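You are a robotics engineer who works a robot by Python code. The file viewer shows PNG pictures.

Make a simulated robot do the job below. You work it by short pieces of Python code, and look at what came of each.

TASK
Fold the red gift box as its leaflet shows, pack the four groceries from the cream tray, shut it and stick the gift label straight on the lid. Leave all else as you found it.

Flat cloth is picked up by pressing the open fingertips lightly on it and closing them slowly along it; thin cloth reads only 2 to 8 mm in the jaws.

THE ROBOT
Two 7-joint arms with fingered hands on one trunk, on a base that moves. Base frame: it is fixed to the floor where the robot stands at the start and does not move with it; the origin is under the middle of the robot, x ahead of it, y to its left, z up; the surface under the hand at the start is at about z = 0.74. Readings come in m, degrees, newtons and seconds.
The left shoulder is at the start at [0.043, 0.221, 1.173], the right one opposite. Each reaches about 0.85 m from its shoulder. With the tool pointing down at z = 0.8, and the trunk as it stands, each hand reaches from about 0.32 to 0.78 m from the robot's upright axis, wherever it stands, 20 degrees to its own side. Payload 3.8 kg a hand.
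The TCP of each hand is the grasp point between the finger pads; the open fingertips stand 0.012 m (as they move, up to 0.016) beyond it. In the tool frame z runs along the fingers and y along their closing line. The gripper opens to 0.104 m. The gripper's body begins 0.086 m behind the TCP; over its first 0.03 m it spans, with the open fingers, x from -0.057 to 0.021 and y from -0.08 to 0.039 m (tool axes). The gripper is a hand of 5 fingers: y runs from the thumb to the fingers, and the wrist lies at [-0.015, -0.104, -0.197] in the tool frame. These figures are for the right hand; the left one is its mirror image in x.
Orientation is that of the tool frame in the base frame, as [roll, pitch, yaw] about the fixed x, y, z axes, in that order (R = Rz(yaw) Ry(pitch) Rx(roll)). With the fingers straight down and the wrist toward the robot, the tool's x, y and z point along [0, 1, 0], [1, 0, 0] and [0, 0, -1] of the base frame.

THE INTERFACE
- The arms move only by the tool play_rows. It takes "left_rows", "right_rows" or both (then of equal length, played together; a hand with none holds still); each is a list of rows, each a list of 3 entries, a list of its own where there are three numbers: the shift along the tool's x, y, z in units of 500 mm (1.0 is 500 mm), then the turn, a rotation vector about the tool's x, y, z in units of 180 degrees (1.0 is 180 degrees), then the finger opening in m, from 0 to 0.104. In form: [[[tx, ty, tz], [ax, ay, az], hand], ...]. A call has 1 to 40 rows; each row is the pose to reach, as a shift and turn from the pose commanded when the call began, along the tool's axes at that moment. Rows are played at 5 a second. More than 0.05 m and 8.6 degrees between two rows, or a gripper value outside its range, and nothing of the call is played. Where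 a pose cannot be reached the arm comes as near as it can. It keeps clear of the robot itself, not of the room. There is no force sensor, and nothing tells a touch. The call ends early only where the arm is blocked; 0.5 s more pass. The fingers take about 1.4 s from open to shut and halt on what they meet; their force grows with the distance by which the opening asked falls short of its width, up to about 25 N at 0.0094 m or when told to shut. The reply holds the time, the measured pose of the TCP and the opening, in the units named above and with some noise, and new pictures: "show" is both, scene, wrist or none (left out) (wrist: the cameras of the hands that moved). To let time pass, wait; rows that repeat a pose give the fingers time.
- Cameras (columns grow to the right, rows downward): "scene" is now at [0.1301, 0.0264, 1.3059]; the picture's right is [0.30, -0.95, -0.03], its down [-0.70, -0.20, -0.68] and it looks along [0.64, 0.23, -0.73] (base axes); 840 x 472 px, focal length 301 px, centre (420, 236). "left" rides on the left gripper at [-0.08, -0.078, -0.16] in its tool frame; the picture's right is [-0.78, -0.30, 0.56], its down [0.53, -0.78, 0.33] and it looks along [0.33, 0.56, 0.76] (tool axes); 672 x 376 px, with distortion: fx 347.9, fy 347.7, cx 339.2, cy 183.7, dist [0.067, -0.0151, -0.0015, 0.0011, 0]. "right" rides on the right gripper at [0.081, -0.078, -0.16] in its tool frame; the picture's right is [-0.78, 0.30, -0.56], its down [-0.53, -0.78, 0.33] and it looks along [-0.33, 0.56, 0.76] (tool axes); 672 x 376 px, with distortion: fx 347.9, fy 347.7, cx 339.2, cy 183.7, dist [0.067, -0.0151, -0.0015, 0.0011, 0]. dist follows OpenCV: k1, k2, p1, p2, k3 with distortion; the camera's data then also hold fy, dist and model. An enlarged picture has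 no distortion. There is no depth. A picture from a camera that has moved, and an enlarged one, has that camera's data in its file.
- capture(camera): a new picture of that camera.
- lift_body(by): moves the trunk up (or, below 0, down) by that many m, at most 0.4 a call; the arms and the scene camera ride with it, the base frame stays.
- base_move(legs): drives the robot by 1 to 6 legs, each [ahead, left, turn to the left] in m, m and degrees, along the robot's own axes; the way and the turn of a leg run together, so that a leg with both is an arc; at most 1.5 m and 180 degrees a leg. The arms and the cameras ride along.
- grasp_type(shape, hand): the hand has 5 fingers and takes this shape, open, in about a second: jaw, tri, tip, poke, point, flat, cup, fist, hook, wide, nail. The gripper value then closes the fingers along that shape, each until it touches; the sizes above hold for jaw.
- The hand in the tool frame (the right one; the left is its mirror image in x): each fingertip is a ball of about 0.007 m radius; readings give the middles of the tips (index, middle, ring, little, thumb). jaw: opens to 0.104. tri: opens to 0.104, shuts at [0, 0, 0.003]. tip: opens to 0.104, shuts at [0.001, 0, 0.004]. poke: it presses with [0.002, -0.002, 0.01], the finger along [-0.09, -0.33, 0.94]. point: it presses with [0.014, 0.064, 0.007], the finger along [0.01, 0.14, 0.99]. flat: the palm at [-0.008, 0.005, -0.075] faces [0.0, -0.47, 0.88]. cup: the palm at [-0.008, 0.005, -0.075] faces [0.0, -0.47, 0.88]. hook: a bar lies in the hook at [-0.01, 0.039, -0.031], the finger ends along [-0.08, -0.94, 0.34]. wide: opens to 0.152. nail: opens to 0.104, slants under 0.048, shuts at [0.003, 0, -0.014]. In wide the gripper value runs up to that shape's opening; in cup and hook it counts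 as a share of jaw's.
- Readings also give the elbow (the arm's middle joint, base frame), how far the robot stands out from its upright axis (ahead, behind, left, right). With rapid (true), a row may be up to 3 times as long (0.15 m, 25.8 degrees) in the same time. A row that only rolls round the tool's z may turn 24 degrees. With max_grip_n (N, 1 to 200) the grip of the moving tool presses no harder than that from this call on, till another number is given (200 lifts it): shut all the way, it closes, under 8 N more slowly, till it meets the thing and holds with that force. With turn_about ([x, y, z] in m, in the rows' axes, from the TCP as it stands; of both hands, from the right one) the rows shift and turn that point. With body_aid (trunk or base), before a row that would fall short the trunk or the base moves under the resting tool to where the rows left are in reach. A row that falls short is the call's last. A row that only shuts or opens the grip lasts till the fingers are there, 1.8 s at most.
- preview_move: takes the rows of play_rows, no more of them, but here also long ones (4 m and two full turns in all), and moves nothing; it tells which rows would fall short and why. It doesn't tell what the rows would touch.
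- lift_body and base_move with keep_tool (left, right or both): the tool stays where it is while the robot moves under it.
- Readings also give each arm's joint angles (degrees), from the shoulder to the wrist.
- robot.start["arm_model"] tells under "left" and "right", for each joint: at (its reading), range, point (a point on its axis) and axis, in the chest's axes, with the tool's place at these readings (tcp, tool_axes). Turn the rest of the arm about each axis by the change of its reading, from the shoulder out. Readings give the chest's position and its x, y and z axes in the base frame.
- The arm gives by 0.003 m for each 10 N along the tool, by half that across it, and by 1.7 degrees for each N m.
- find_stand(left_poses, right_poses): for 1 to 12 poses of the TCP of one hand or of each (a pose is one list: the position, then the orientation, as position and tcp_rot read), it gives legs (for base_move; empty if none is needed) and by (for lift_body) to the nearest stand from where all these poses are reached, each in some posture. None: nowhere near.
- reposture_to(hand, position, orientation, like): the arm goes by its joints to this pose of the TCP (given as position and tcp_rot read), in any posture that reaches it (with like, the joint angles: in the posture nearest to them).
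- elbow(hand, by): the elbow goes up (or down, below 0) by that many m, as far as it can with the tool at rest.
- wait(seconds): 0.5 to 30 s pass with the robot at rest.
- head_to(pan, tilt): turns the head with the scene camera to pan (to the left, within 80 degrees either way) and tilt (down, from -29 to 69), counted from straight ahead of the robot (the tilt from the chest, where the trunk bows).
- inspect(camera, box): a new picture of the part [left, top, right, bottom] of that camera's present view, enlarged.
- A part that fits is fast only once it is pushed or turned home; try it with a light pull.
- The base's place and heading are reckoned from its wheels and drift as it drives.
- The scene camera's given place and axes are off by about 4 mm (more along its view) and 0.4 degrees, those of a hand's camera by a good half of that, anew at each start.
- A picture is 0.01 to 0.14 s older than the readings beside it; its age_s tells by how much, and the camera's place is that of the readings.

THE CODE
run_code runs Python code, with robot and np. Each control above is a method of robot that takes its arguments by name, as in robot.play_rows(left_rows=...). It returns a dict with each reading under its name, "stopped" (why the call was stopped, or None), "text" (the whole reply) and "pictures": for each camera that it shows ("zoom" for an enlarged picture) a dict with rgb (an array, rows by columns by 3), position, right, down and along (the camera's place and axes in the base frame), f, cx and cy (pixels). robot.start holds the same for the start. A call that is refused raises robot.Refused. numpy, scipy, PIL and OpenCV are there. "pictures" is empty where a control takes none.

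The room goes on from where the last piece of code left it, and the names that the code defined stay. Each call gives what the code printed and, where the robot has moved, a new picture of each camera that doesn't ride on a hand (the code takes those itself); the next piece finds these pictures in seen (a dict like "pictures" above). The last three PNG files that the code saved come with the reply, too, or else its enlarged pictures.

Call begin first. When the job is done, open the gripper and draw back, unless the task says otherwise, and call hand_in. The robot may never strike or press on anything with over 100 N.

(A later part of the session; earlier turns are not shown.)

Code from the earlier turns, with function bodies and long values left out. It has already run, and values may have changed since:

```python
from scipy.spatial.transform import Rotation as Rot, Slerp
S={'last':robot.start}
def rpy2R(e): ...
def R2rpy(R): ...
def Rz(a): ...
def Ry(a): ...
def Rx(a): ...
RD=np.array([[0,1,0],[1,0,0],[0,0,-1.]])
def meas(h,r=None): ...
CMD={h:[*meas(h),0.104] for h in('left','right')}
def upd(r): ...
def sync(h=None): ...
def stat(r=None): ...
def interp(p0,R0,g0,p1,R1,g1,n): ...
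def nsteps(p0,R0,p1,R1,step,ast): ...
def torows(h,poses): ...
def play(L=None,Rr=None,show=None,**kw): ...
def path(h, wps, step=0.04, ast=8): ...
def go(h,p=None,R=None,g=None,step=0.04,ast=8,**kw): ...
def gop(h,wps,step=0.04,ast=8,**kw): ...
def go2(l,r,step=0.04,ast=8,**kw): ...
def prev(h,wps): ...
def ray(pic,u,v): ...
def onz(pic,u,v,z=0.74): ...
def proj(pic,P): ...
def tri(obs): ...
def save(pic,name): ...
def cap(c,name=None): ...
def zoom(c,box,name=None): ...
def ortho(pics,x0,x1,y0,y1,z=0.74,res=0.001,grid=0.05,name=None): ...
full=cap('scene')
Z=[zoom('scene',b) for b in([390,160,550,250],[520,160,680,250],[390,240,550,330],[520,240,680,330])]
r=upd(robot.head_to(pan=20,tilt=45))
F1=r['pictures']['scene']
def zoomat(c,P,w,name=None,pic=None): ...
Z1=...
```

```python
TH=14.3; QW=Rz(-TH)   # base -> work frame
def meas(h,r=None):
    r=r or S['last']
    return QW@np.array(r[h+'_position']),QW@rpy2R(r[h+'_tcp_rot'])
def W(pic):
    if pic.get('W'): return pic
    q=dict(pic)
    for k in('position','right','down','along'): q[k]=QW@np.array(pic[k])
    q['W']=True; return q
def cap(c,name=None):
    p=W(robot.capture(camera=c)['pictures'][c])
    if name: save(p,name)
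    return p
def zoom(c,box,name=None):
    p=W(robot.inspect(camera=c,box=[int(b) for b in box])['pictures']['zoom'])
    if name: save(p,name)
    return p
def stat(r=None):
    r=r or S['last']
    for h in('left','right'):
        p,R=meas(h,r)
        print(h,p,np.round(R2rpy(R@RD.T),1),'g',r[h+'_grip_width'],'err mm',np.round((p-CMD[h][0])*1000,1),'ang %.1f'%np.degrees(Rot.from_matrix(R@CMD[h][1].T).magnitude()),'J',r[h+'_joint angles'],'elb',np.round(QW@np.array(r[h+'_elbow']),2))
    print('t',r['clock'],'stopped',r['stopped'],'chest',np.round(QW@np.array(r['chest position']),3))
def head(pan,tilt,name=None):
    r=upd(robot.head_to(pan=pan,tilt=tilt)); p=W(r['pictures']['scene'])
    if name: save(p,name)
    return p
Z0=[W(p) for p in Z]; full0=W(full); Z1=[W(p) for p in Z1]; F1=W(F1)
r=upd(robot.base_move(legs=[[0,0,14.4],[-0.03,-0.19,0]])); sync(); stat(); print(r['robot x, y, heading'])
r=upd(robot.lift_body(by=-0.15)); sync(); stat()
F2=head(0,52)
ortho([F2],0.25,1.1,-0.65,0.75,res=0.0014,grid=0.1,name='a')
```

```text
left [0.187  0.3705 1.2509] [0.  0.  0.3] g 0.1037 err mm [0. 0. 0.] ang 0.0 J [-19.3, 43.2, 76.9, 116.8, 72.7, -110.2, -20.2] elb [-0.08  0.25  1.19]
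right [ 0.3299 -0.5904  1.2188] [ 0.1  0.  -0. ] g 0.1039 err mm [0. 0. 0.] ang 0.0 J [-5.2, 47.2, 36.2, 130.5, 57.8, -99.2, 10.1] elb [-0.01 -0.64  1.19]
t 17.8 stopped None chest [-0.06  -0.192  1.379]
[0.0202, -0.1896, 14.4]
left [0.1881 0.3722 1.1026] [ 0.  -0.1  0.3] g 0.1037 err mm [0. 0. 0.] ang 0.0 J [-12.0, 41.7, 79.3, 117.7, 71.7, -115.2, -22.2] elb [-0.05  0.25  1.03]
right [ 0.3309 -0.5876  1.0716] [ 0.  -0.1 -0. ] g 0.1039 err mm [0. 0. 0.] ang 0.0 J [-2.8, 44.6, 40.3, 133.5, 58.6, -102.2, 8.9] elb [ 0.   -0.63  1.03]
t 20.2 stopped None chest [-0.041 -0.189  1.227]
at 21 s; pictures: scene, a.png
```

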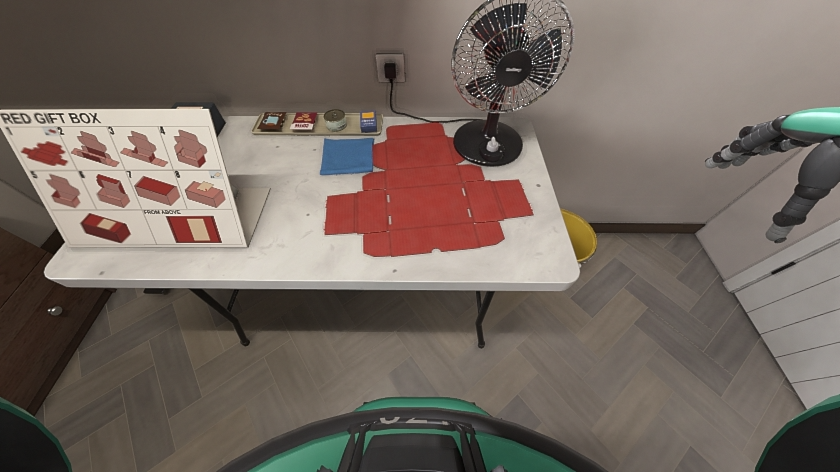

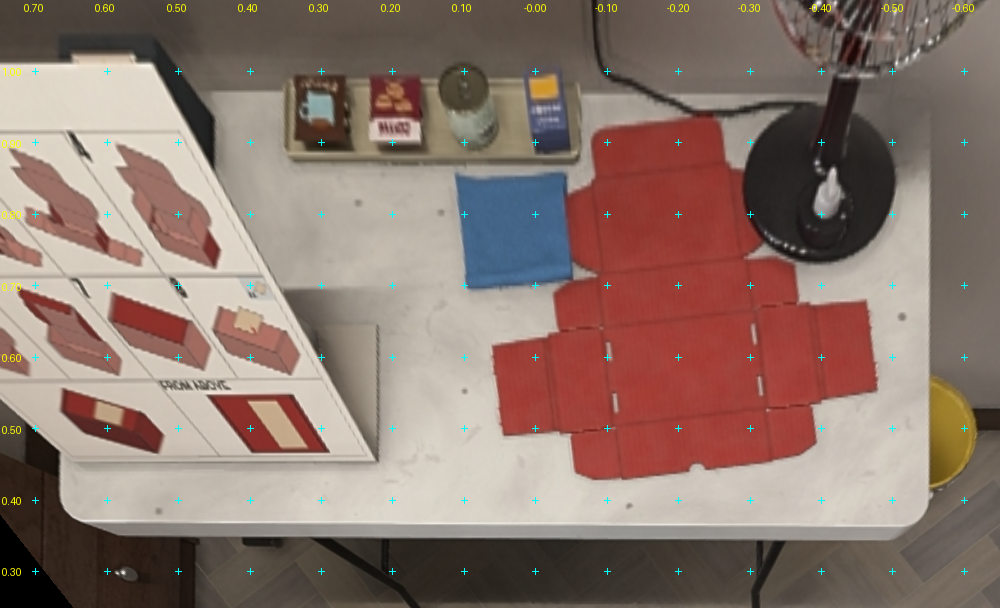

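```python
def O(yaw=0,pitch=0,roll=0):
    # tool down, then: roll about W x, pitch (positive = fingers swing forward), yaw about z
    return Rz(yaw)@Ry(-pitch)@Rx(roll)@RD
r=go('right',[0.45,-0.25,1.02],O(60,0)); stat()
ims=[]
def shape(h,s):
    r=upd(robot.grasp_type(shape=s,hand=h)); CMD[h][2]=r[h+'_grip_width']; 
    print(s,r[h+'_grip_width'],r[h+'_fingertips']); return r
P=cap('scene')
for s in['point','poke','flat','nail']:
    shape('right',s)
    ims.append(zoomat('scene',[0.42,-0.28,1.06],330,None,P)['rgb'])
save(np.vstack([np.hstack(ims[:2]),np.hstack(ims[2:])]),'a')
```

```text
left [0.1873 0.3713 1.1006] [0.  0.  0.3] g 0.1037 err mm [-0.7 -0.8 -2. ] ang 0.1 J [-12.1, 41.4, 79.1, 117.7, 71.5, -115.1, -22.3] elb [-0.05  0.25  1.03]
right [ 0.4483 -0.2507  1.0167] [ 0.2  0.3 60.2] g 0.1039 err mm [-1.7 -0.7 -3.3] ang 0.4 J [47.5, 29.9, -34.5, 107.5, 62.4, -86.6, -10.8] elb [ 0.2  -0.54  1.06]
t 24.0 stopped None chest [-0.041 -0.19   1.228]
point 0.0 [[0.0129, 0.0598, 0.0019], [-0.0094, -0.0073, -0.0559], [-0.0247, -0.0114, -0.0577], [-0.0384, -0.01, -0.0612], [0.0184, 0.0334, -0.0278]]
poke 0.0 [[0.0019, 0.004, 0.0039], [-0.0095, -0.0038, -0.0427], [-0.0252, -0.0074, -0.0489], [-0.0375, -0.0077, -0.0559], [0.01, 0.0008, -0.038]]
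flat 0.0 [[0.0111, 0.0924, -0.0189], [-0.0106, 0.0989, -0.0127], [-0.0328, 0.0886, -0.0154], [-0.0556, 0.067, -0.0277], [0.0424, 0.0554, -0.0459]]
nail 0.0996 [[0.0005, 0.06, 0.0019], [-0.0086, -0.0032, -0.0449], [-0.0251, -0.0072, -0.0503], [-0.0376, -0.0083, -0.0548], [0.0086, -0.0523, 0.0041]]
at 29 s; pictures: scene, a.png
```

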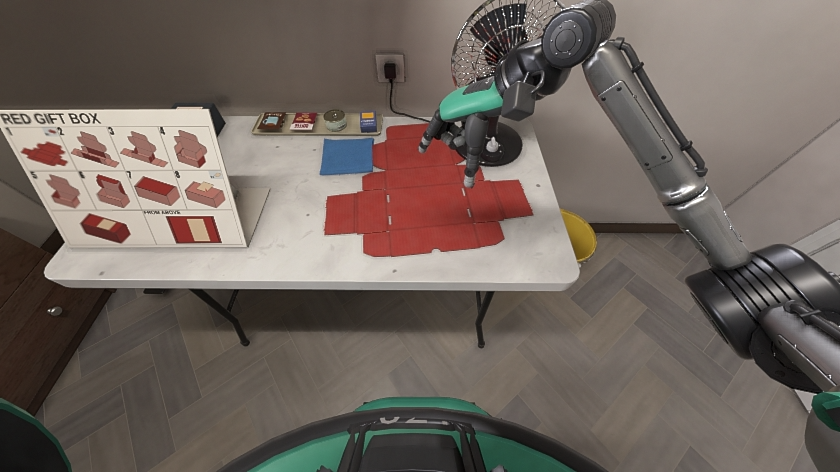

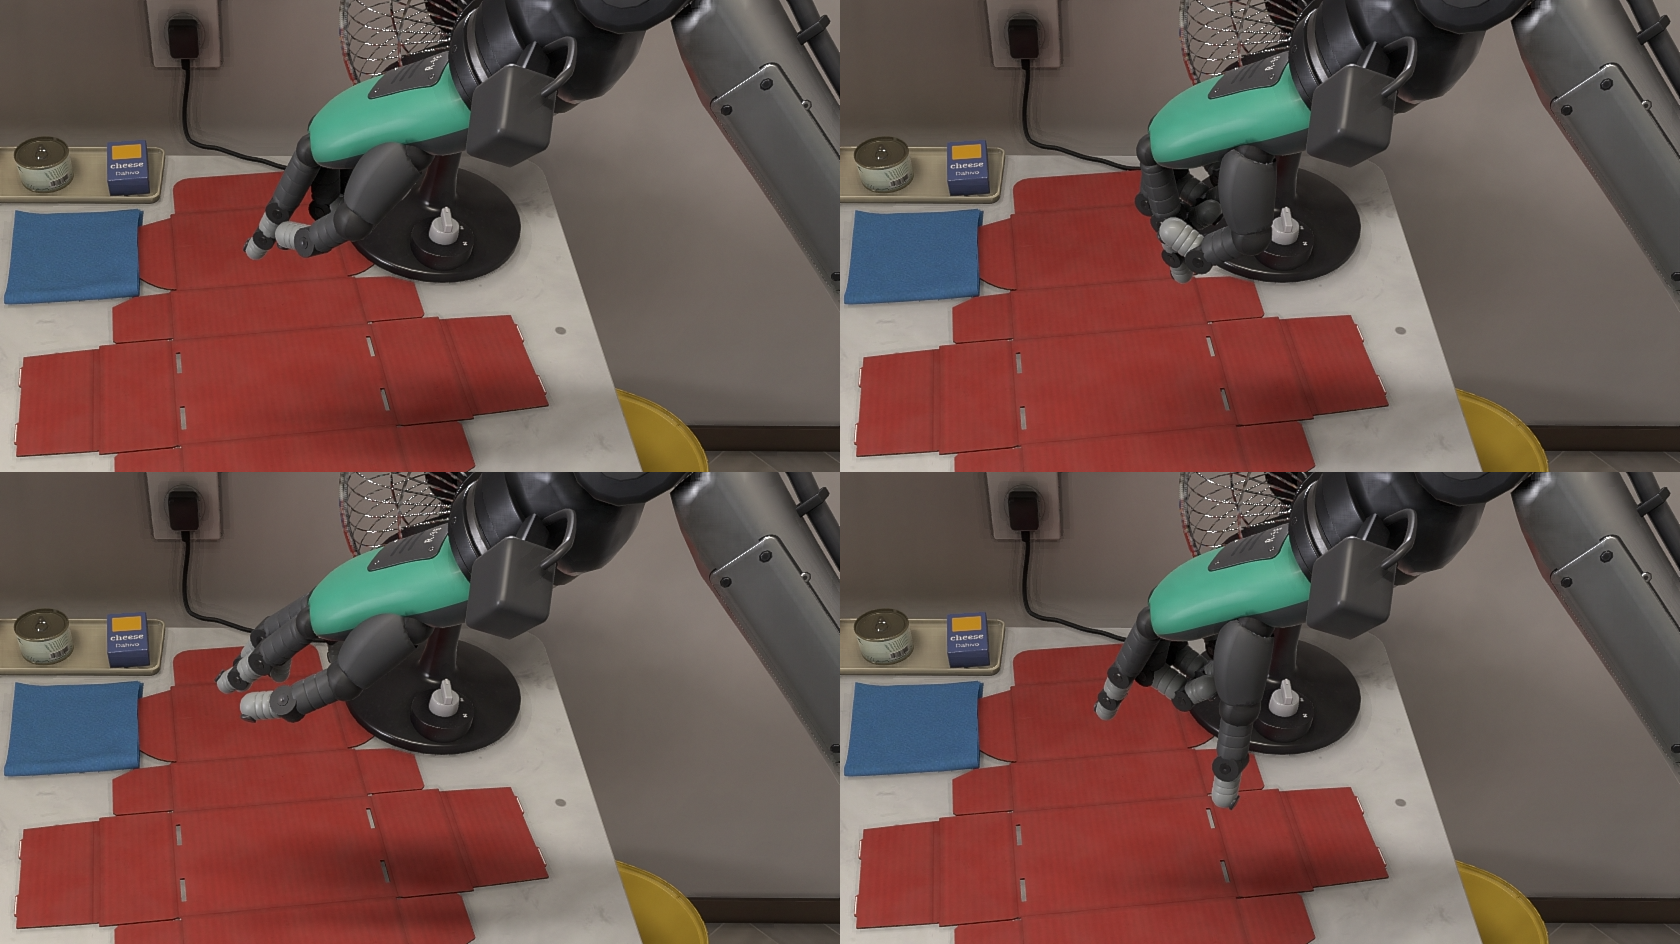

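```python
def grip(h,g,n=1,**kw):
    p,R,_=CMD[h]; P=[(p,R,g)]*n
    return play(L=P,**kw) if h=='left' else play(Rr=P,**kw)
def tips(h,r=None):
    r=r or S['last']; p,R=meas(h,r); return p+np.array(r[h+'_fingertips'])@R.T
for g in[0.06,0.045,0.03,0.015,0.0,0.03]:
    r=grip('right',g,2); print(g,r['right_grip_width'],r['right_fingertips'][0],r['right_fingertips'][4])
zoomat('scene',meas('right')[0],110,'a')
w=cap('right','b')
zoomat('right',meas('right')[0],200,'c',w)
print({k:v for k,v in w.items() if k!='rgb'})
```

```text
0.06 0.0598 [-0.0004, 0.0379, -0.0046] [0.0, -0.0378, -0.0061]
0.045 0.0453 [0.0011, 0.0292, -0.0146] [0.0014, -0.0301, -0.015]
0.03 0.0295 [0.0021, 0.0227, -0.0131] [0.0017, -0.0238, -0.0151]
0.015 0.0144 [0.0026, 0.0143, -0.0136] [0.0027, -0.0151, -0.0144]
0.0 0.0 [0.0043, 0.0032, -0.0145] [0.0018, -0.0054, -0.0152]
0.03 0.0291 [0.0024, 0.023, -0.0143] [0.0023, -0.0223, -0.0151]
{'position': array([ 0.3402, -0.2769,  1.1761]), 'right': array([ 0.8237, -0.1278,  0.5525]), 'down': array([ 0.0763, -0.9405, -0.3312]), 'along': array([ 0.5619,  0.315 , -0.7648]), 'f': 347.9, 'cx': 339.2, 'cy': 183.7, 'fy': 347.7, 'dist': array([ 0.067 , -0.0151, -0.0015,  0.0011,  0.    ]), 'model': 'radial', 'age_s': 0.119, 'W': True}
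at 38 s; pictures: scene, a.png, b.png, c.png
```

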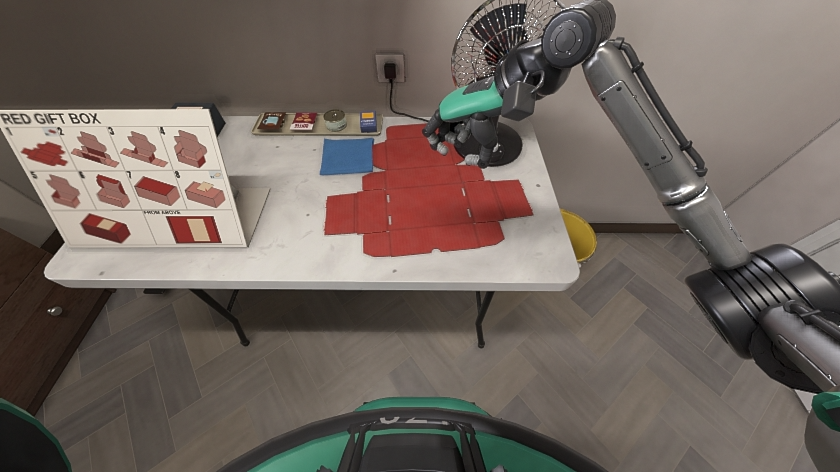

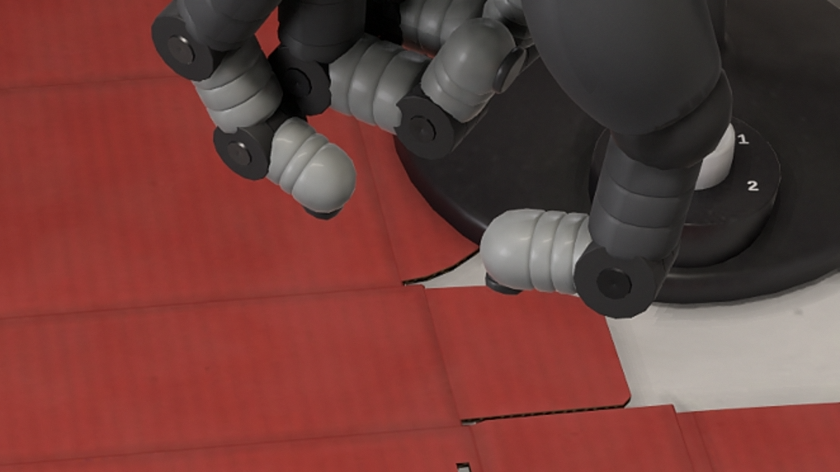

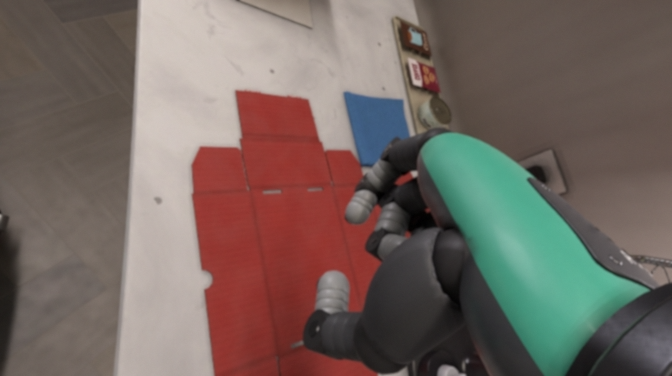

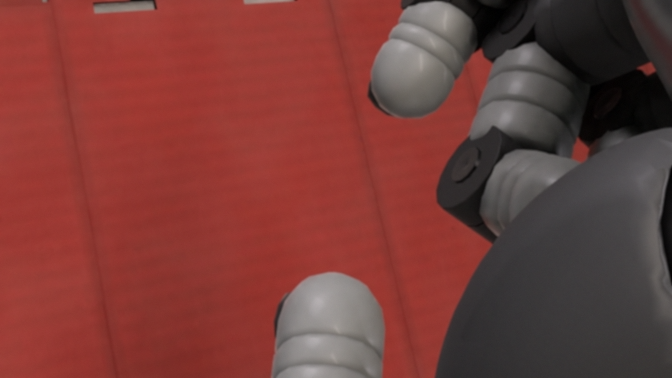

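```python
shape('right','fist')
tgt=([0.55,-0.36,0.80],O(25,55))
print(prev('right',[([0.48,-0.36,0.95],O(25,20)),tgt])['text'])
def wrist(h,p,R): 
    s=1 if h=='right' else -1
    return np.array(p)+R@np.array([-0.015*s,-0.104,-0.197]), np.array(p)+R@np.array([0.081*s,-0.078,-0.16])
print(wrist('right',*tgt))
```

```text
fist 0.0 [[0.0054, -0.0068, -0.0529], [-0.01, -0.0082, -0.0548], [-0.0249, -0.0112, -0.0566], [-0.0381, -0.0108, -0.0616], [0.0211, 0.0212, -0.0192]]
every row is in reach
right fingertips at the last pose, as now bent (base frame): [[0.58, -0.239, 0.823], [0.588, -0.254, 0.822], [0.595, -0.267, 0.821], [0.6, -0.28, 0.824], [0.604, -0.2, 0.825]]
(array([ 0.356 , -0.467 ,  0.8278]), array([ 0.3564, -0.3609,  0.8279]))
at 39 s; pictures: scene
```

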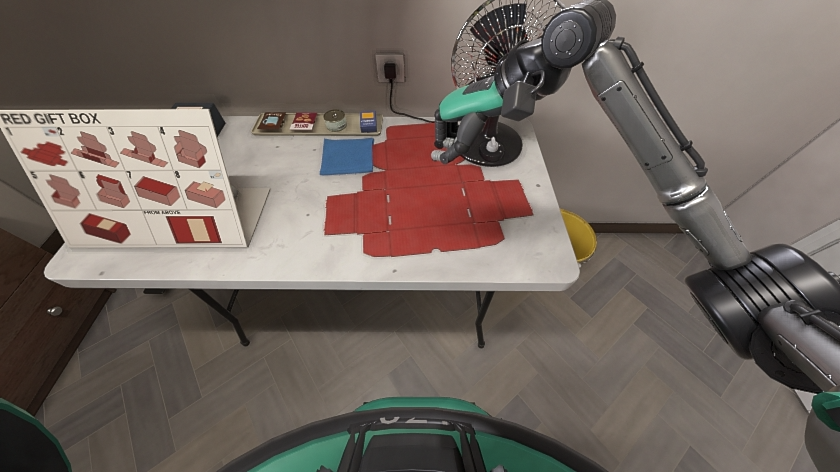

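```python
r=gop('right',[([0.48,-0.42,0.95],O(20,20)),([0.56,-0.46,0.81],O(10,53))]); stat()
w=cap('right','a'); 
WL1=[zoomat('right',[0.78,-0.34,0.745],130,'b',w),zoomat('right',[0.55,-0.2,0.745],300,'c',w)]
```

```text
left [0.187  0.3714 1.1004] [-0.1 -0.1  0.3] g 0.1037 err mm [-1.  -0.8 -2.2] ang 0.1 J [-12.1, 41.5, 79.2, 117.8, 71.6, -115.2, -22.2] elb [-0.05  0.25  1.03]
right [ 0.5593 -0.4606  0.8067] [  0.3 -53.    9.8] g 0.0 err mm [-0.7 -0.6 -3.3] ang 0.2 J [7.6, 31.2, -20.6, 75.8, 32.3, 19.0, 0.4] elb [ 0.04 -0.55  0.97]
t 42.0 stopped None chest [-0.041 -0.189  1.227]
at 42 s; pictures: scene, a.png, b.png, c.png
```

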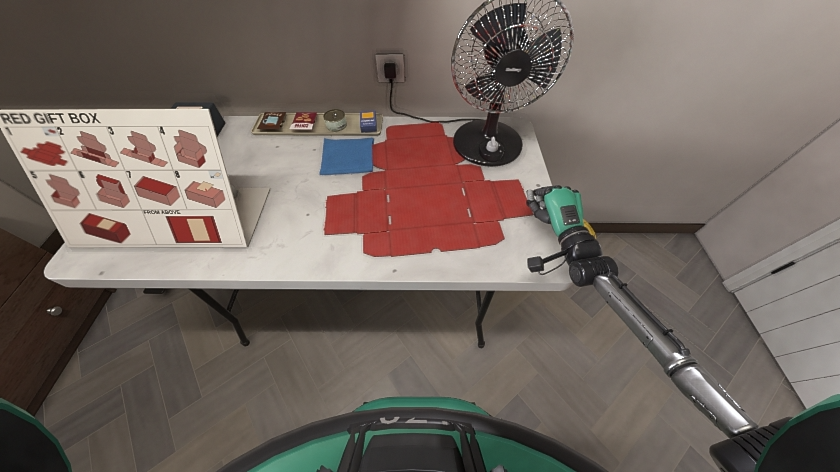

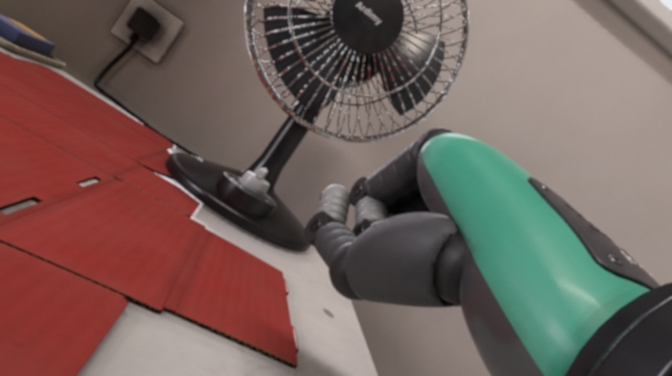

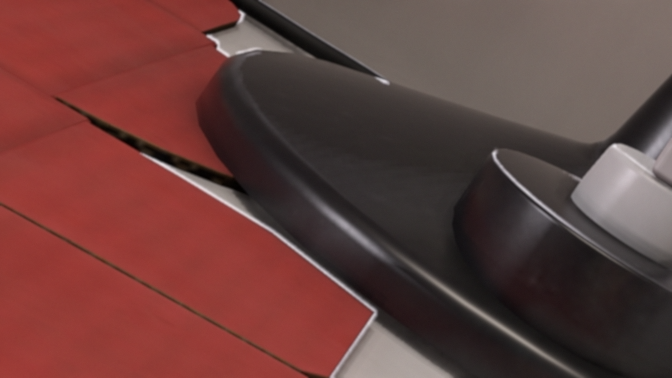

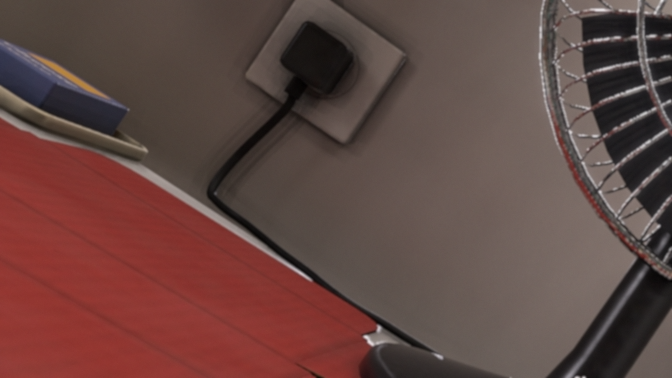

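```python
zoom('right',[150,280,320,376],'a'); zoom('right',[150,140,330,260],'b')
zoomat('scene',[0.8,-0.38,0.745],100,'c')
```

```text
at 42 s; pictures: a.png, b.png, c.png
```

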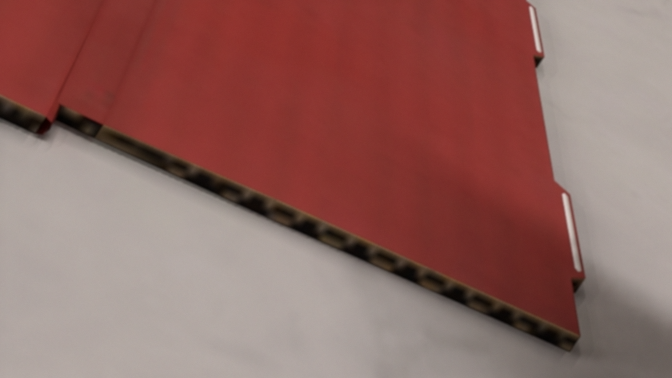

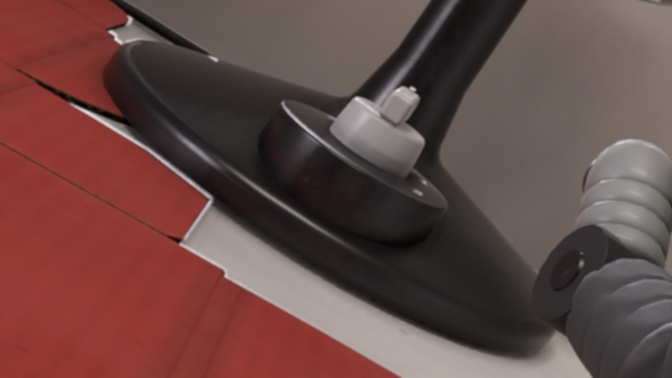

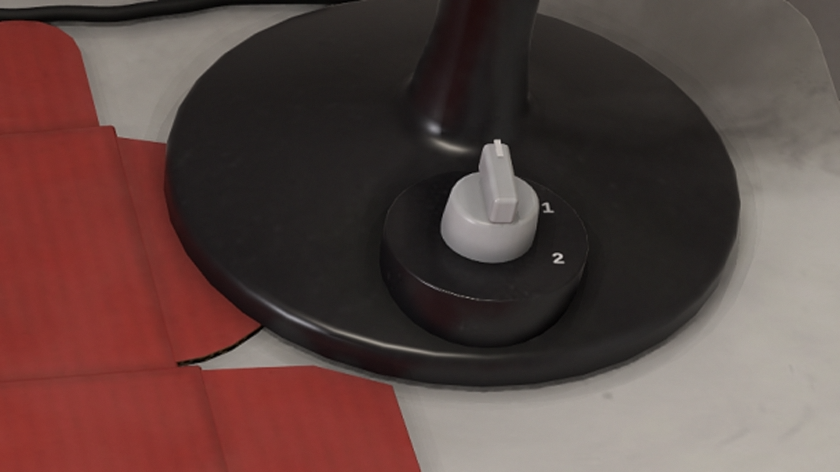

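```python
REF={'F2':F2,'fan':zoomat('scene',[0.8,-0.38,0.745],100),'cloth':zoomat('scene',[0.8,0.0,0.745],140)}
r=gop('right',[([0.50,-0.42,0.92],O(20,10))]); shape('right','jaw')
r=upd(robot.lift_body(by=-0.07)); sync()
r=go('left',[0.33,0.05,1.0],O(-10)); 
r=go2(([0.57,-0.07,0.80],O(-25)),([0.61,-0.34,0.80],O(25))); stat()
wl=cap('left','a'); wr=cap('right','b')
```

```text
jaw 0.0979 [[0.0051, 0.0528, 0.0052], [-0.0118, 0.055, 0.0049], [-0.0274, 0.0499, 0.0024], [-0.0425, 0.0506, -0.0149], [0.0029, -0.053, 0.0039]]
left [0.5124 0.1023 0.814 ] [ -0.1   0.2 -20.3] g 0.1038 err mm [-57.6 172.3  14. ] ang 4.7 J [-51.1, 125.6, 25.4, 101.2, 77.3, -15.2, 34.4] elb [0.19 0.26 1.22]
right [ 0.6102 -0.3417  0.7959] [ 0.1  0.  24.9] g 0.0977 err mm [ 0.2 -1.7 -4.1] ang 0.1 J [47.3, 23.0, -31.7, 76.4, 38.6, -64.8, -2.2] elb [ 0.22 -0.51  0.95]
t 50.7 stopped None chest [-0.019 -0.189  1.154]
at 51 s; pictures: scene, a.png, b.png
```

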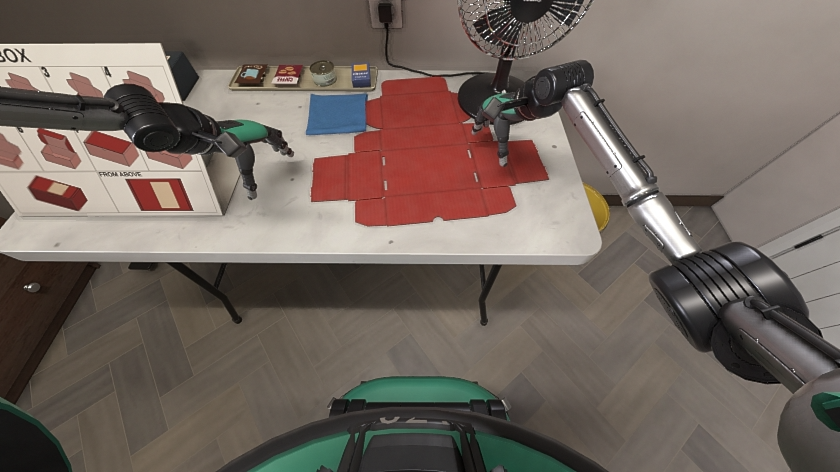

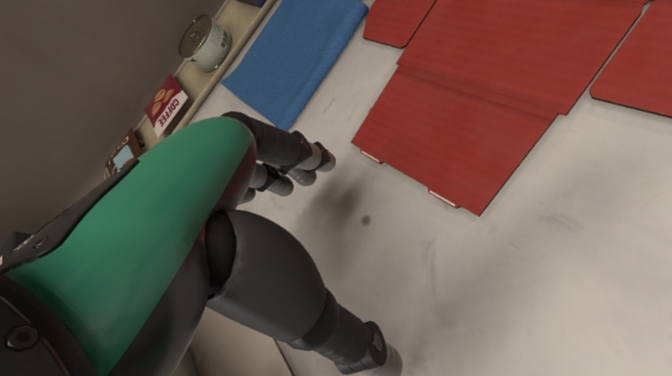

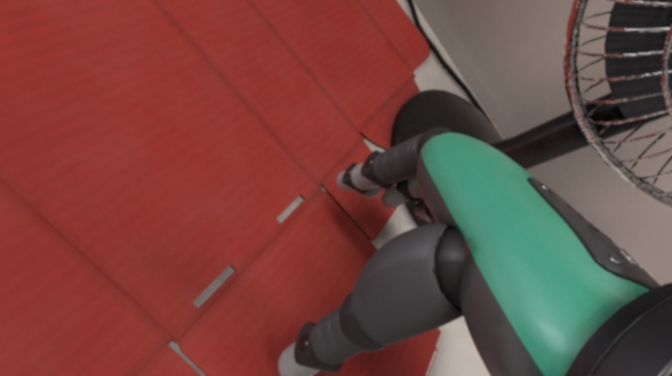

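```python
print(r['text']); print([k for k in r])
AM=robot.start['arm_model']
def fk_chest(h,q):
    m=AM[h]; T=np.eye(4); pts=[]; axs=[]
    for i in range(7):
        a=np.array(m['axis'][i]); a/=np.linalg.norm(a); p=np.array(m['point'][i])
        pts.append(T[:3,:3]@p+T[:3,3]); axs.append(T[:3,:3]@a)
        R=Rot.from_rotvec(a*np.radians(q[i]-m['at'][i])).as_matrix()
        M=np.eye(4); M[:3,:3]=R; M[:3,3]=p-R@p; T=T@M
    return T[:3,:3]@np.array(m['tcp'])+T[:3,3],T[:3,:3]@np.array(m['tool_axes']).T,np.array(pts),np.array(axs)
def chest(r=None):
    r=r or S['last']; return QW@np.array(r['chest position']),QW@np.array(r['chest axes']).T
def fk(h,q,ch=None):
    c,C=ch or chest(); p,R,pts,axs=fk_chest(h,q)
    return c+C@p,C@R,c+pts@C.T,axs@C.T
for h in('left','right'):
    p,R,pts,_=fk(h,r[h+'_joint angles']); print(p,meas(h)[0],np.abs(R-meas(h)[1]).max()); print(pts)
```

```text
clock: 50.7
left_position: [0.4713, 0.2257, 0.814]
left_tcp_rot: [-179.8, 0.1, 84.0]
left_grip_width: 0.1038
left_shape: jaw
left_fingertips: [[-0.0065, 0.0581, 0.0027], [0.0107, 0.0595, 0.004], [0.0276, 0.0595, 0.0005], [0.0434, 0.0566, -0.0193], [-0.0002, -0.0595, 0.0015]]
left_joint angles: [-51.1, 125.6, 25.4, 101.2, 77.3, -15.2, 34.4]
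left_elbow: [0.1189, 0.3008, 1.2181]
right_position: [0.6757, -0.1804, 0.7959]
right_tcp_rot: [-180.0, -0.1, 129.2]
right_grip_width: 0.0977
right_shape: jaw
right_fingertips: [[0.0056, 0.0511, 0.0045], [-0.011, 0.056, 0.0046], [-0.0269, 0.0575, -0.0005], [-0.0421, 0.0527, -0.0162], [0.0007, -0.0567, 0.002]]
right_joint angles: [47.3, 23.0, -31.7, 76.4, 38.6, -64.8, -2.2]
right_elbow: [0.3356, -0.4428, 0.9508]
left joints allow a turn about the tool's z of: [0.0, 0.0]
right joints allow a turn about the tool's z of: [110.0, -60.0]
trunk travel left (down, up): [-0.229, 0.228]
robot x, y, heading: [0.0202, -0.1892, 14.4]
stands out: [0.717, 0.327, 0.529, 0.397]
chest position: [0.0282, -0.1882, 1.1537]
chest axes: [[0.9587, 0.2474, -0.1401], [-0.2498, 0.9683, 0.0], [0.1356, 0.035, 0.9901]]
head pan, tilt: [0.0, 51.9]
['stopped', 'text', 'clock', 'left_position', 'left_tcp_rot', 'left_grip_width', 'left_shape', 'left_fingertips', 'left_joint angles', 'left_elbow', 'right_position', 'right_tcp_rot', 'right_grip_width', 'right_shape', 'right_fingertips', 'right_joint angles', 'right_elbow', "left joints allow a turn about the tool's z of", "right joints allow a turn about the tool's z of", 'trunk travel left (down, up)', 'robot x, y, heading', 'stands out', 'chest position', 'chest axes', 'head pan, tilt', 'pictures']
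[0.512  0.1028 0.8145] [0.5124 0.1023 0.814 ] 0.0006975589803277409
[[ 0.0198 -0.0372  1.1484]
 [ 0.0196  0.0318  1.1484]
 [ 0.0632  0.1032  1.1746]
 [ 0.1874  0.2624  1.218 ]
 [ 0.2747  0.2425  1.1557]
 [ 0.4202  0.1532  1.0122]
 [ 0.4511  0.1417  0.9681]]
[ 0.6094 -0.3411  0.7969] [ 0.6102 -0.3417  0.7959] 0.00345556309349604
[[ 0.0207 -0.3414  1.1483]
 [ 0.0209 -0.4104  1.1483]
 [ 0.072  -0.4445  1.0859]
 [ 0.2146 -0.5096  0.9514]
 [ 0.3206 -0.4842  0.9494]
 [ 0.5219 -0.3993  0.9943]
 [ 0.5517 -0.3852  0.9503]]
at 51 s; pictures: none, as the robot has not moved
```

```python
from scipy.optimize import least_squares
def ik(h,p,R,q0,ch=None,wq=0.0005):
    lo,hi=np.array(AM[h]['range']).T; q0=np.clip(np.array(q0,float),lo+0.5,hi-0.5); ch=ch or chest()
    def f(q):
        a,B,_,_=fk(h,q,ch)
        return np.concatenate([(a-p)*10,Rot.from_matrix(B@R.T).as_rotvec()*2,(q-q0)*wq*0.1])
    s=least_squares(f,q0,bounds=(lo,hi)); e=f(s.x)
    return s.x,np.linalg.norm(e[:3])*100,np.degrees(np.linalg.norm(e[3:6])/2)
def repost(h,p,R,like=None):
    a=dict(hand=h,position=list(map(float,QW.T@np.array(p))),orientation=list(map(float,R2rpy(QW.T@R))))
    if like is not None: a['like']=list(map(float,like))
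    r=upd(robot.reposture_to(**a)); CMD[h][0]=np.array(p,float); CMD[h][1]=R; return r
_play=play
def play(L=None,Rr=None,show=None,tol=0.012,**kw):
    r=_play(L,Rr,show,**kw)
    for h,P in(('left',L),('right',Rr)):
        if P:
            p,R=meas(h); e=np.linalg.norm(p-CMD[h][0]); a=np.degrees(Rot.from_matrix(R@CMD[h][1].T).magnitude())
            if e>tol or a>4 or r['stopped']:
                stat(); print(r['text'][:300]); raise RuntimeError('%s off by %.1f mm %.1f deg'%(h,e*1000,a))
    return r
sync('left')
QN=[40,25,-30,80,38,-65,0]
q,e,a=ik('left',np.array([0.45,0.0,0.88]),O(-25),QN); print(q,e,a,fk('left',q)[2][3])
go('left',[0.47,0.10,0.86])
r=repost('left',[0.45,0.0,0.88],O(-25),q); stat()
```

```text
[ 24.223   41.2882 -16.1068 122.7699  43.7432 -81.5403  10.6004] 0.0004189003767545805 7.503796613540512e-05 [0.109  0.2186 0.9404]
left [ 0.4496 -0.0002  0.8802] [  0.1   0.2 -25.1] g 0.1038 err mm [-0.4 -0.2  0.2] ang 0.2 J [24.2, 41.7, -16.8, 122.3, 43.6, -81.0, 10.8] elb [0.11 0.22 0.94]
right [ 0.61   -0.3413  0.7963] [ 0.1 -0.1 24.9] g 0.0977 err mm [-0.  -1.3 -3.7] ang 0.2 J [47.1, 22.7, -31.8, 75.8, 38.6, -64.3, -2.5] elb [ 0.21 -0.51  0.95]
t 54.4 stopped None chest [-0.02  -0.188  1.156]
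at 54 s; pictures: scene
```

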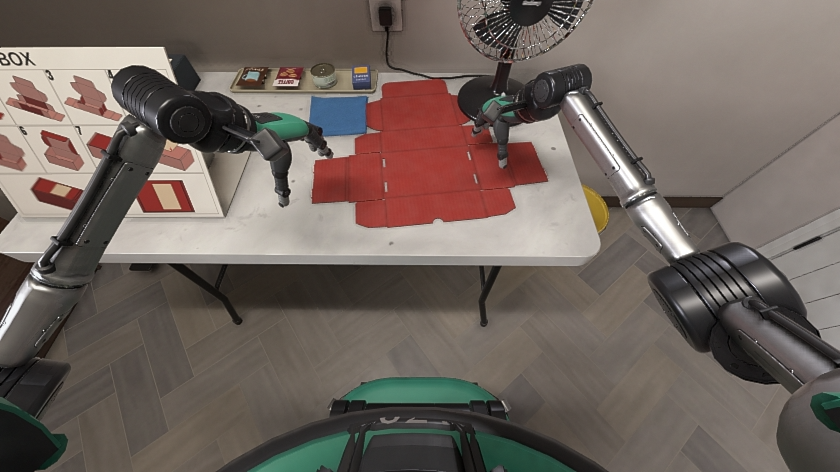

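```python
sync()
r=go2(([0.57,-0.08,0.78],O(-25),0.09),([0.59,-0.33,0.78],O(25),0.09)); upd(robot.wait(seconds=0.5)); stat(); sync()
for z in [0.768,0.762,0.759,0.757,0.755,0.753,0.751]:
    r=go2(([0.57,-0.08,z],),([0.59,-0.33,z],))
    print(z,[round(meas(h)[0][2]-z,4) for h in('left','right')],np.round(tips('left')[:,2],4),np.round(tips('right')[:,2],4))
stat()
```

```text
left [ 0.5714 -0.0784  0.7801] [ -0.2  -0.4 -24.9] g 0.0891 err mm [1.4 1.6 0.1] ang 0.5 J [40.3, 21.1, -32.8, 84.8, 31.7, -65.1, 4.0] elb [0.19 0.12 0.93]
right [ 0.5897 -0.3289  0.7807] [ 0.1 -0.1 24.9] g 0.0924 err mm [-0.3  1.1  0.7] ang 0.2 J [43.1, 23.5, -32.4, 80.5, 36.3, -63.7, 0.5] elb [ 0.2  -0.51  0.94]
t 57.3 stopped None chest [-0.02  -0.189  1.156]
0.768 [np.float64(-0.0017), np.float64(0.0001)] [0.7626 0.7626 0.7669 0.7816 0.7628] [0.7621 0.7646 0.7681 0.7839 0.7652]
0.762 [np.float64(0.0002), np.float64(0.0024)] [0.7584 0.7584 0.7627 0.7774 0.7588] [0.7584 0.7609 0.7644 0.7802 0.7615]
0.759 [np.float64(0.001), np.float64(0.0013)] [0.7563 0.7563 0.7605 0.7752 0.7565] [0.7543 0.7568 0.7603 0.7761 0.7574]
0.757 [np.float64(-0.0008), np.float64(0.0014)] [0.7525 0.7525 0.7567 0.7714 0.7527] [0.7524 0.7549 0.7584 0.7742 0.7555]
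0.755 [np.float64(0.0005), np.float64(0.0011)] [0.7518 0.7518 0.756  0.7707 0.752 ] [0.7501 0.7526 0.7561 0.7719 0.7532]
0.753 [np.float64(0.002), np.float64(0.0015)] [0.7516 0.7516 0.7559 0.7706 0.7513] [0.7485 0.7509 0.7544 0.7702 0.7516]
0.751 [np.float64(0.0038), np.float64(0.003)] [0.7514 0.7519 0.7558 0.7705 0.751 ] [0.7505 0.7506 0.7542 0.7699 0.7509]
left [ 0.5703 -0.0812  0.7548] [ -0.1  -0.8 -25.1] g 0.089 err mm [ 0.3 -1.2  3.8] ang 0.5 J [38.7, 20.2, -33.6, 82.1, 30.5, -60.9, 3.3] elb [0.18 0.12 0.92]
right [ 0.5897 -0.3305  0.754 ] [ 0.2 -0.3 25. ] g 0.0902 err mm [-0.3 -0.5  3. ] ang 0.2 J [41.8, 22.5, -32.9, 77.0, 35.8, -59.4, -1.0] elb [ 0.2  -0.5   0.94]
t 62.2 stopped None chest [-0.021 -0.189  1.157]
at 62 s; pictures: scene
```

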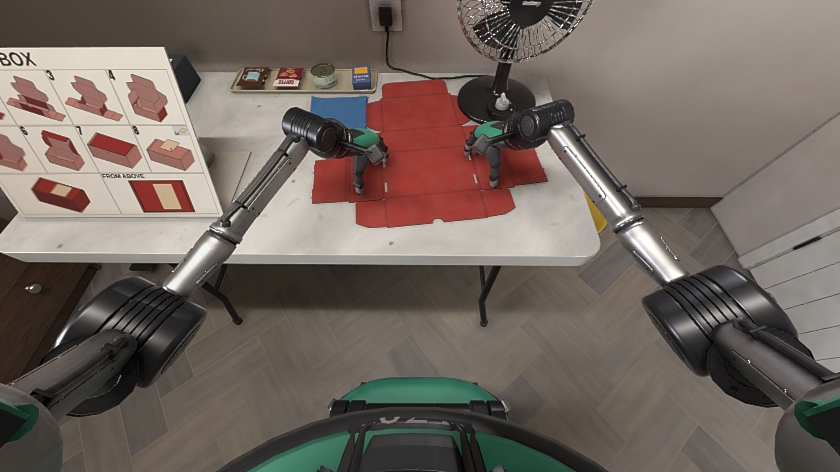

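```python
ZT=0.7405; ZC=0.7435
def top(name='a',x0=0.33,x1=1.0,y0=-0.56,y1=0.16,res=0.0008,z=ZC,zooms=True,extra=[]):
    F=cap('scene'); pics=[F]
    if zooms:
        uv=proj(F,[[x,y,z] for x in(x0,x1) for y in(y0,y1)])
        u0,v0=np.clip(uv.min(0),0,[839,471]); u1,v1=np.clip(uv.max(0),0,[839,471])
        w=max((u1-u0)/2+6,140); h=w*472/840
        for v in np.arange(v0,v1,h-4):
            for u in np.arange(u0,u1-8,w-4):
                uu=min(u,840-w); vv=min(v,472-h)
                pics.append(zoom('scene',[uu,vv,uu+w,vv+h]))
    S['top']=pics
    return ortho(pics+extra,x0,x1,y0,y1,z=z,res=res,name=name)
top('a')
def shift2(d,**kw):
    d=np.array(d); return go2((CMD['left'][0]+d,),(CMD['right'][0]+d,),**kw)
shift2([-0.016,0.012,0],step=0.004); stat()
top('b')
```

```text
left [ 0.5555 -0.0703  0.7537] [ -0.1  -0.9 -25.1] g 0.0898 err mm [ 1.5 -2.3  2.7] ang 0.5 J [35.6, 23.1, -32.5, 87.0, 31.1, -61.5, 3.9] elb [0.17 0.13 0.92]
right [ 0.5747 -0.3196  0.7555] [-0.  -0.6 24.6] g 0.0902 err mm [ 0.7 -1.6  4.5] ang 0.6 J [39.1, 23.2, -33.2, 81.9, 33.4, -60.4, 2.4] elb [ 0.18 -0.51  0.93]
t 63.7 stopped None chest [-0.02  -0.19   1.157]
at 64 s; pictures: scene, a.png, b.png
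```

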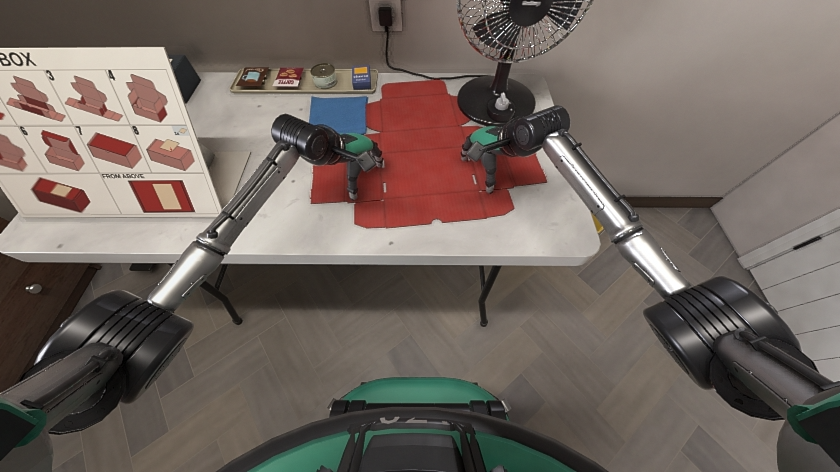

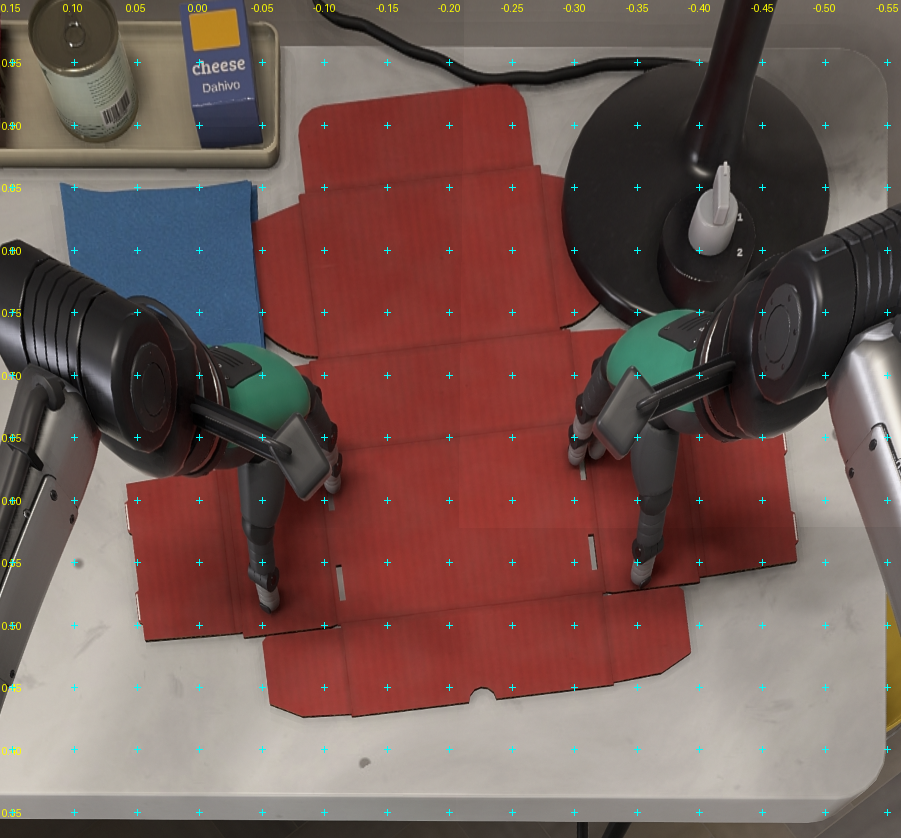

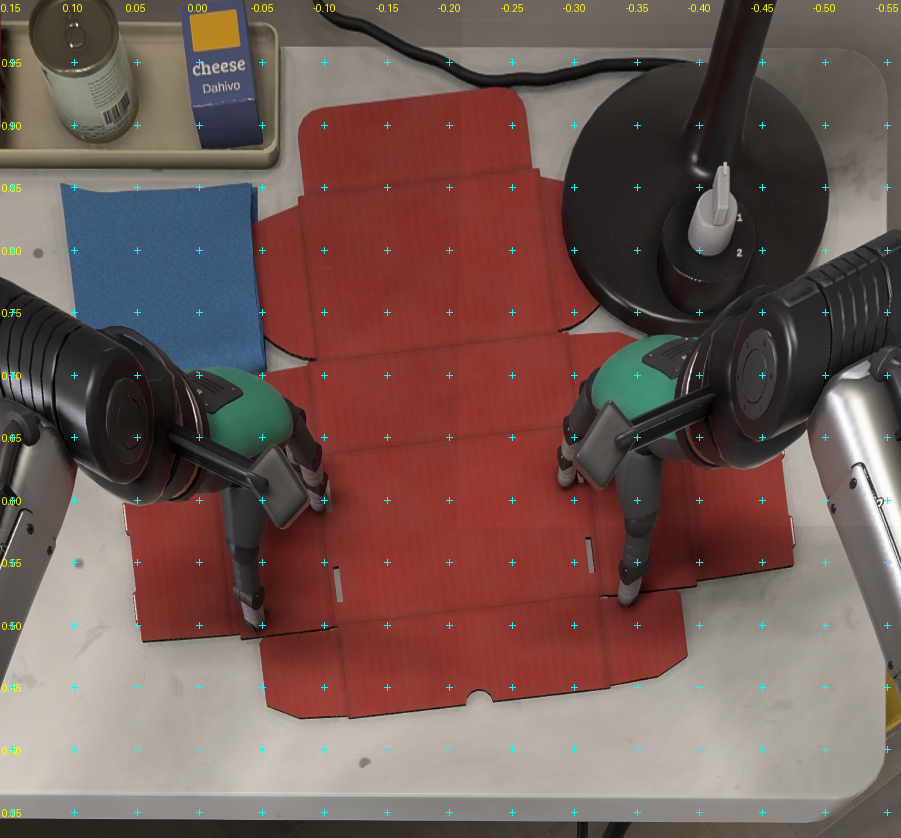

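```python
shift2([0,0,0.04]); shape('left','flat'); shape('right','flat'); sync()
def at(h,pt,P,R):   # TCP position that puts tool point pt at world P
    return np.array(P,float)-R@np.array(pt,float)
mL=S['last']['left_fingertips'][1]; mR=S['last']['right_fingertips'][1]
RL=O(-20,0); RR=O(20,0)
r=go2((at('left',mL,[0.61,-0.13,0.77],RL),RL),(at('right',mR,[0.64,-0.30,0.77],RR),RR)); upd(robot.wait(seconds=0.5)); stat(); sync()
for z in [0.755,0.751,0.747,0.743,0.739]:
    r=go2((at('left',mL,[0.61,-0.13,z],RL),),(at('right',mR,[0.64,-0.30,z],RR),))
    print(z,[round(float(meas(h)[0][2]-CMD[h][0][2]),4) for h in('left','right')],np.round(tips('left')[:,2],4),np.round(tips('right')[:,2],4))
stat()
```

```text
flat 0.096 [[-0.0124, 0.0945, -0.0225], [0.0108, 0.1031, -0.0157], [0.0327, 0.0935, -0.0189], [0.0534, 0.0726, -0.0316], [-0.0481, 0.051, -0.0442]]
flat 0.096 [[0.0113, 0.0939, -0.0222], [-0.0109, 0.1039, -0.0157], [-0.032, 0.0945, -0.0196], [-0.0526, 0.0724, -0.0317], [0.0471, 0.0541, -0.0467]]
left [ 0.5075 -0.1028  0.7523] [  0.    0.4 -20.1] g 0.0 err mm [0.7 1.  1.3] ang 0.4 J [29.4, 22.0, -34.8, 97.8, 20.3, -67.3, 16.8] elb [0.14 0.13 0.9 ]
right [ 0.5382 -0.3252  0.755 ] [-0.2  0.  20.3] g 0.096 err mm [-0.5  0.1  0.7] ang 0.4 J [32.4, 26.5, -32.1, 93.1, 28.0, -64.2, 11.2] elb [ 0.16 -0.53  0.92]
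t 67.8 stopped None chest [-0.019 -0.189  1.156]
0.755 [-0.0017, 0.0002] [0.759  0.7526 0.7576 0.7698 0.7814] [0.7638 0.7588 0.7633 0.7729 0.7859]
0.751 [0.0, -0.0004] [0.7567 0.7503 0.7553 0.7675 0.7791] [0.759  0.754  0.7585 0.768  0.7813]
0.747 [0.0004, 0.0001] [0.7538 0.7482 0.7525 0.7645 0.7758] [0.7557 0.7507 0.7551 0.7652 0.7779]
0.743 [0.0028, 0.0009] [0.753  0.7492 0.7517 0.7635 0.7747] [0.7528 0.7501 0.7523 0.7612 0.7749]
0.739 [0.0039, 0.0026] [0.7513 0.748  0.7501 0.7617 0.7724] [0.751  0.7497 0.7506 0.7597 0.7728]
left [ 0.5061 -0.1044  0.7239] [  0.2  -1.2 -19.9] g 0.0 err mm [-0.7 -0.6  3.9] ang 1.6 J [27.3, 21.5, -35.5, 94.8, 18.0, -61.4, 16.9] elb [0.14 0.12 0.9 ]
right [ 0.5379 -0.324   0.7259] [-0.3 -0.4 20.3] g 0.096 err mm [-0.7  1.3  2.6] ang 0.4 J [31.0, 25.5, -32.9, 89.1, 26.7, -59.1, 10.4] elb [ 0.15 -0.52  0.91]
t 71.2 stopped None chest [-0.021 -0.189  1.158]
at 71 s; pictures: scene
```

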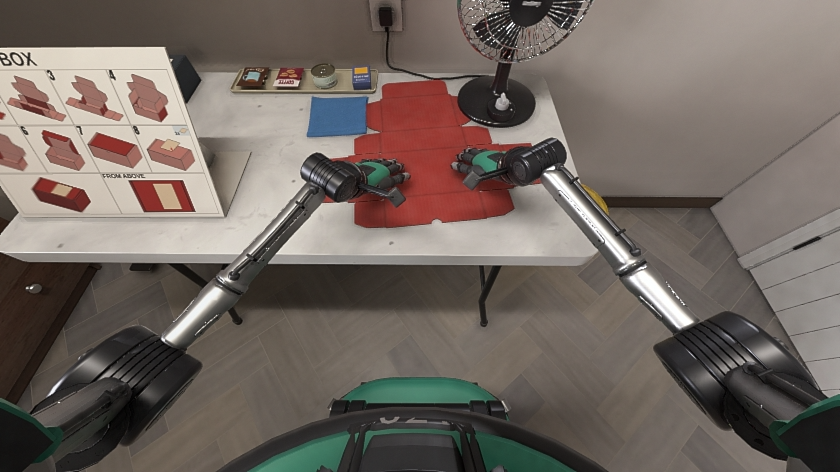

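```python
shift2([0,0,-0.004]); stat()
shift2([-0.016,0.012,0],step=0.004); stat()
top('b')
```

```text
left [ 0.5078 -0.1027  0.7218] [  0.2  -1.8 -19.9] g 0.0 err mm [0.9 1.1 5.8] ang 2.2 J [27.0, 21.5, -35.5, 94.4, 17.7, -60.3, 16.9] elb [0.13 0.12 0.9 ]
right [ 0.5379 -0.323   0.723 ] [-0.3 -1.1 20.3] g 0.096 err mm [-0.7  2.3  3.7] ang 1.1 J [30.5, 25.5, -32.9, 89.0, 26.3, -57.9, 10.4] elb [ 0.15 -0.52  0.91]
t 72.0 stopped None chest [-0.024 -0.19   1.158]
left [ 0.4929 -0.0939  0.7231] [  0.1  -1.9 -20.3] g 0.0959 err mm [ 2.  -2.1  7.1] ang 2.3 J [24.3, 24.1, -34.6, 98.4, 18.4, -60.5, 16.9] elb [0.12 0.13 0.9 ]
right [ 0.525  -0.3145  0.7242] [-0.3 -1.6 20. ] g 0.096 err mm [ 2.3 -1.2  4.9] ang 1.6 J [28.1, 25.5, -33.2, 92.8, 23.4, -58.8, 13.4] elb [ 0.14 -0.52  0.91]
t 73.5 stopped None chest [-0.023 -0.189  1.156]
at 74 s; pictures: scene, b.png
```

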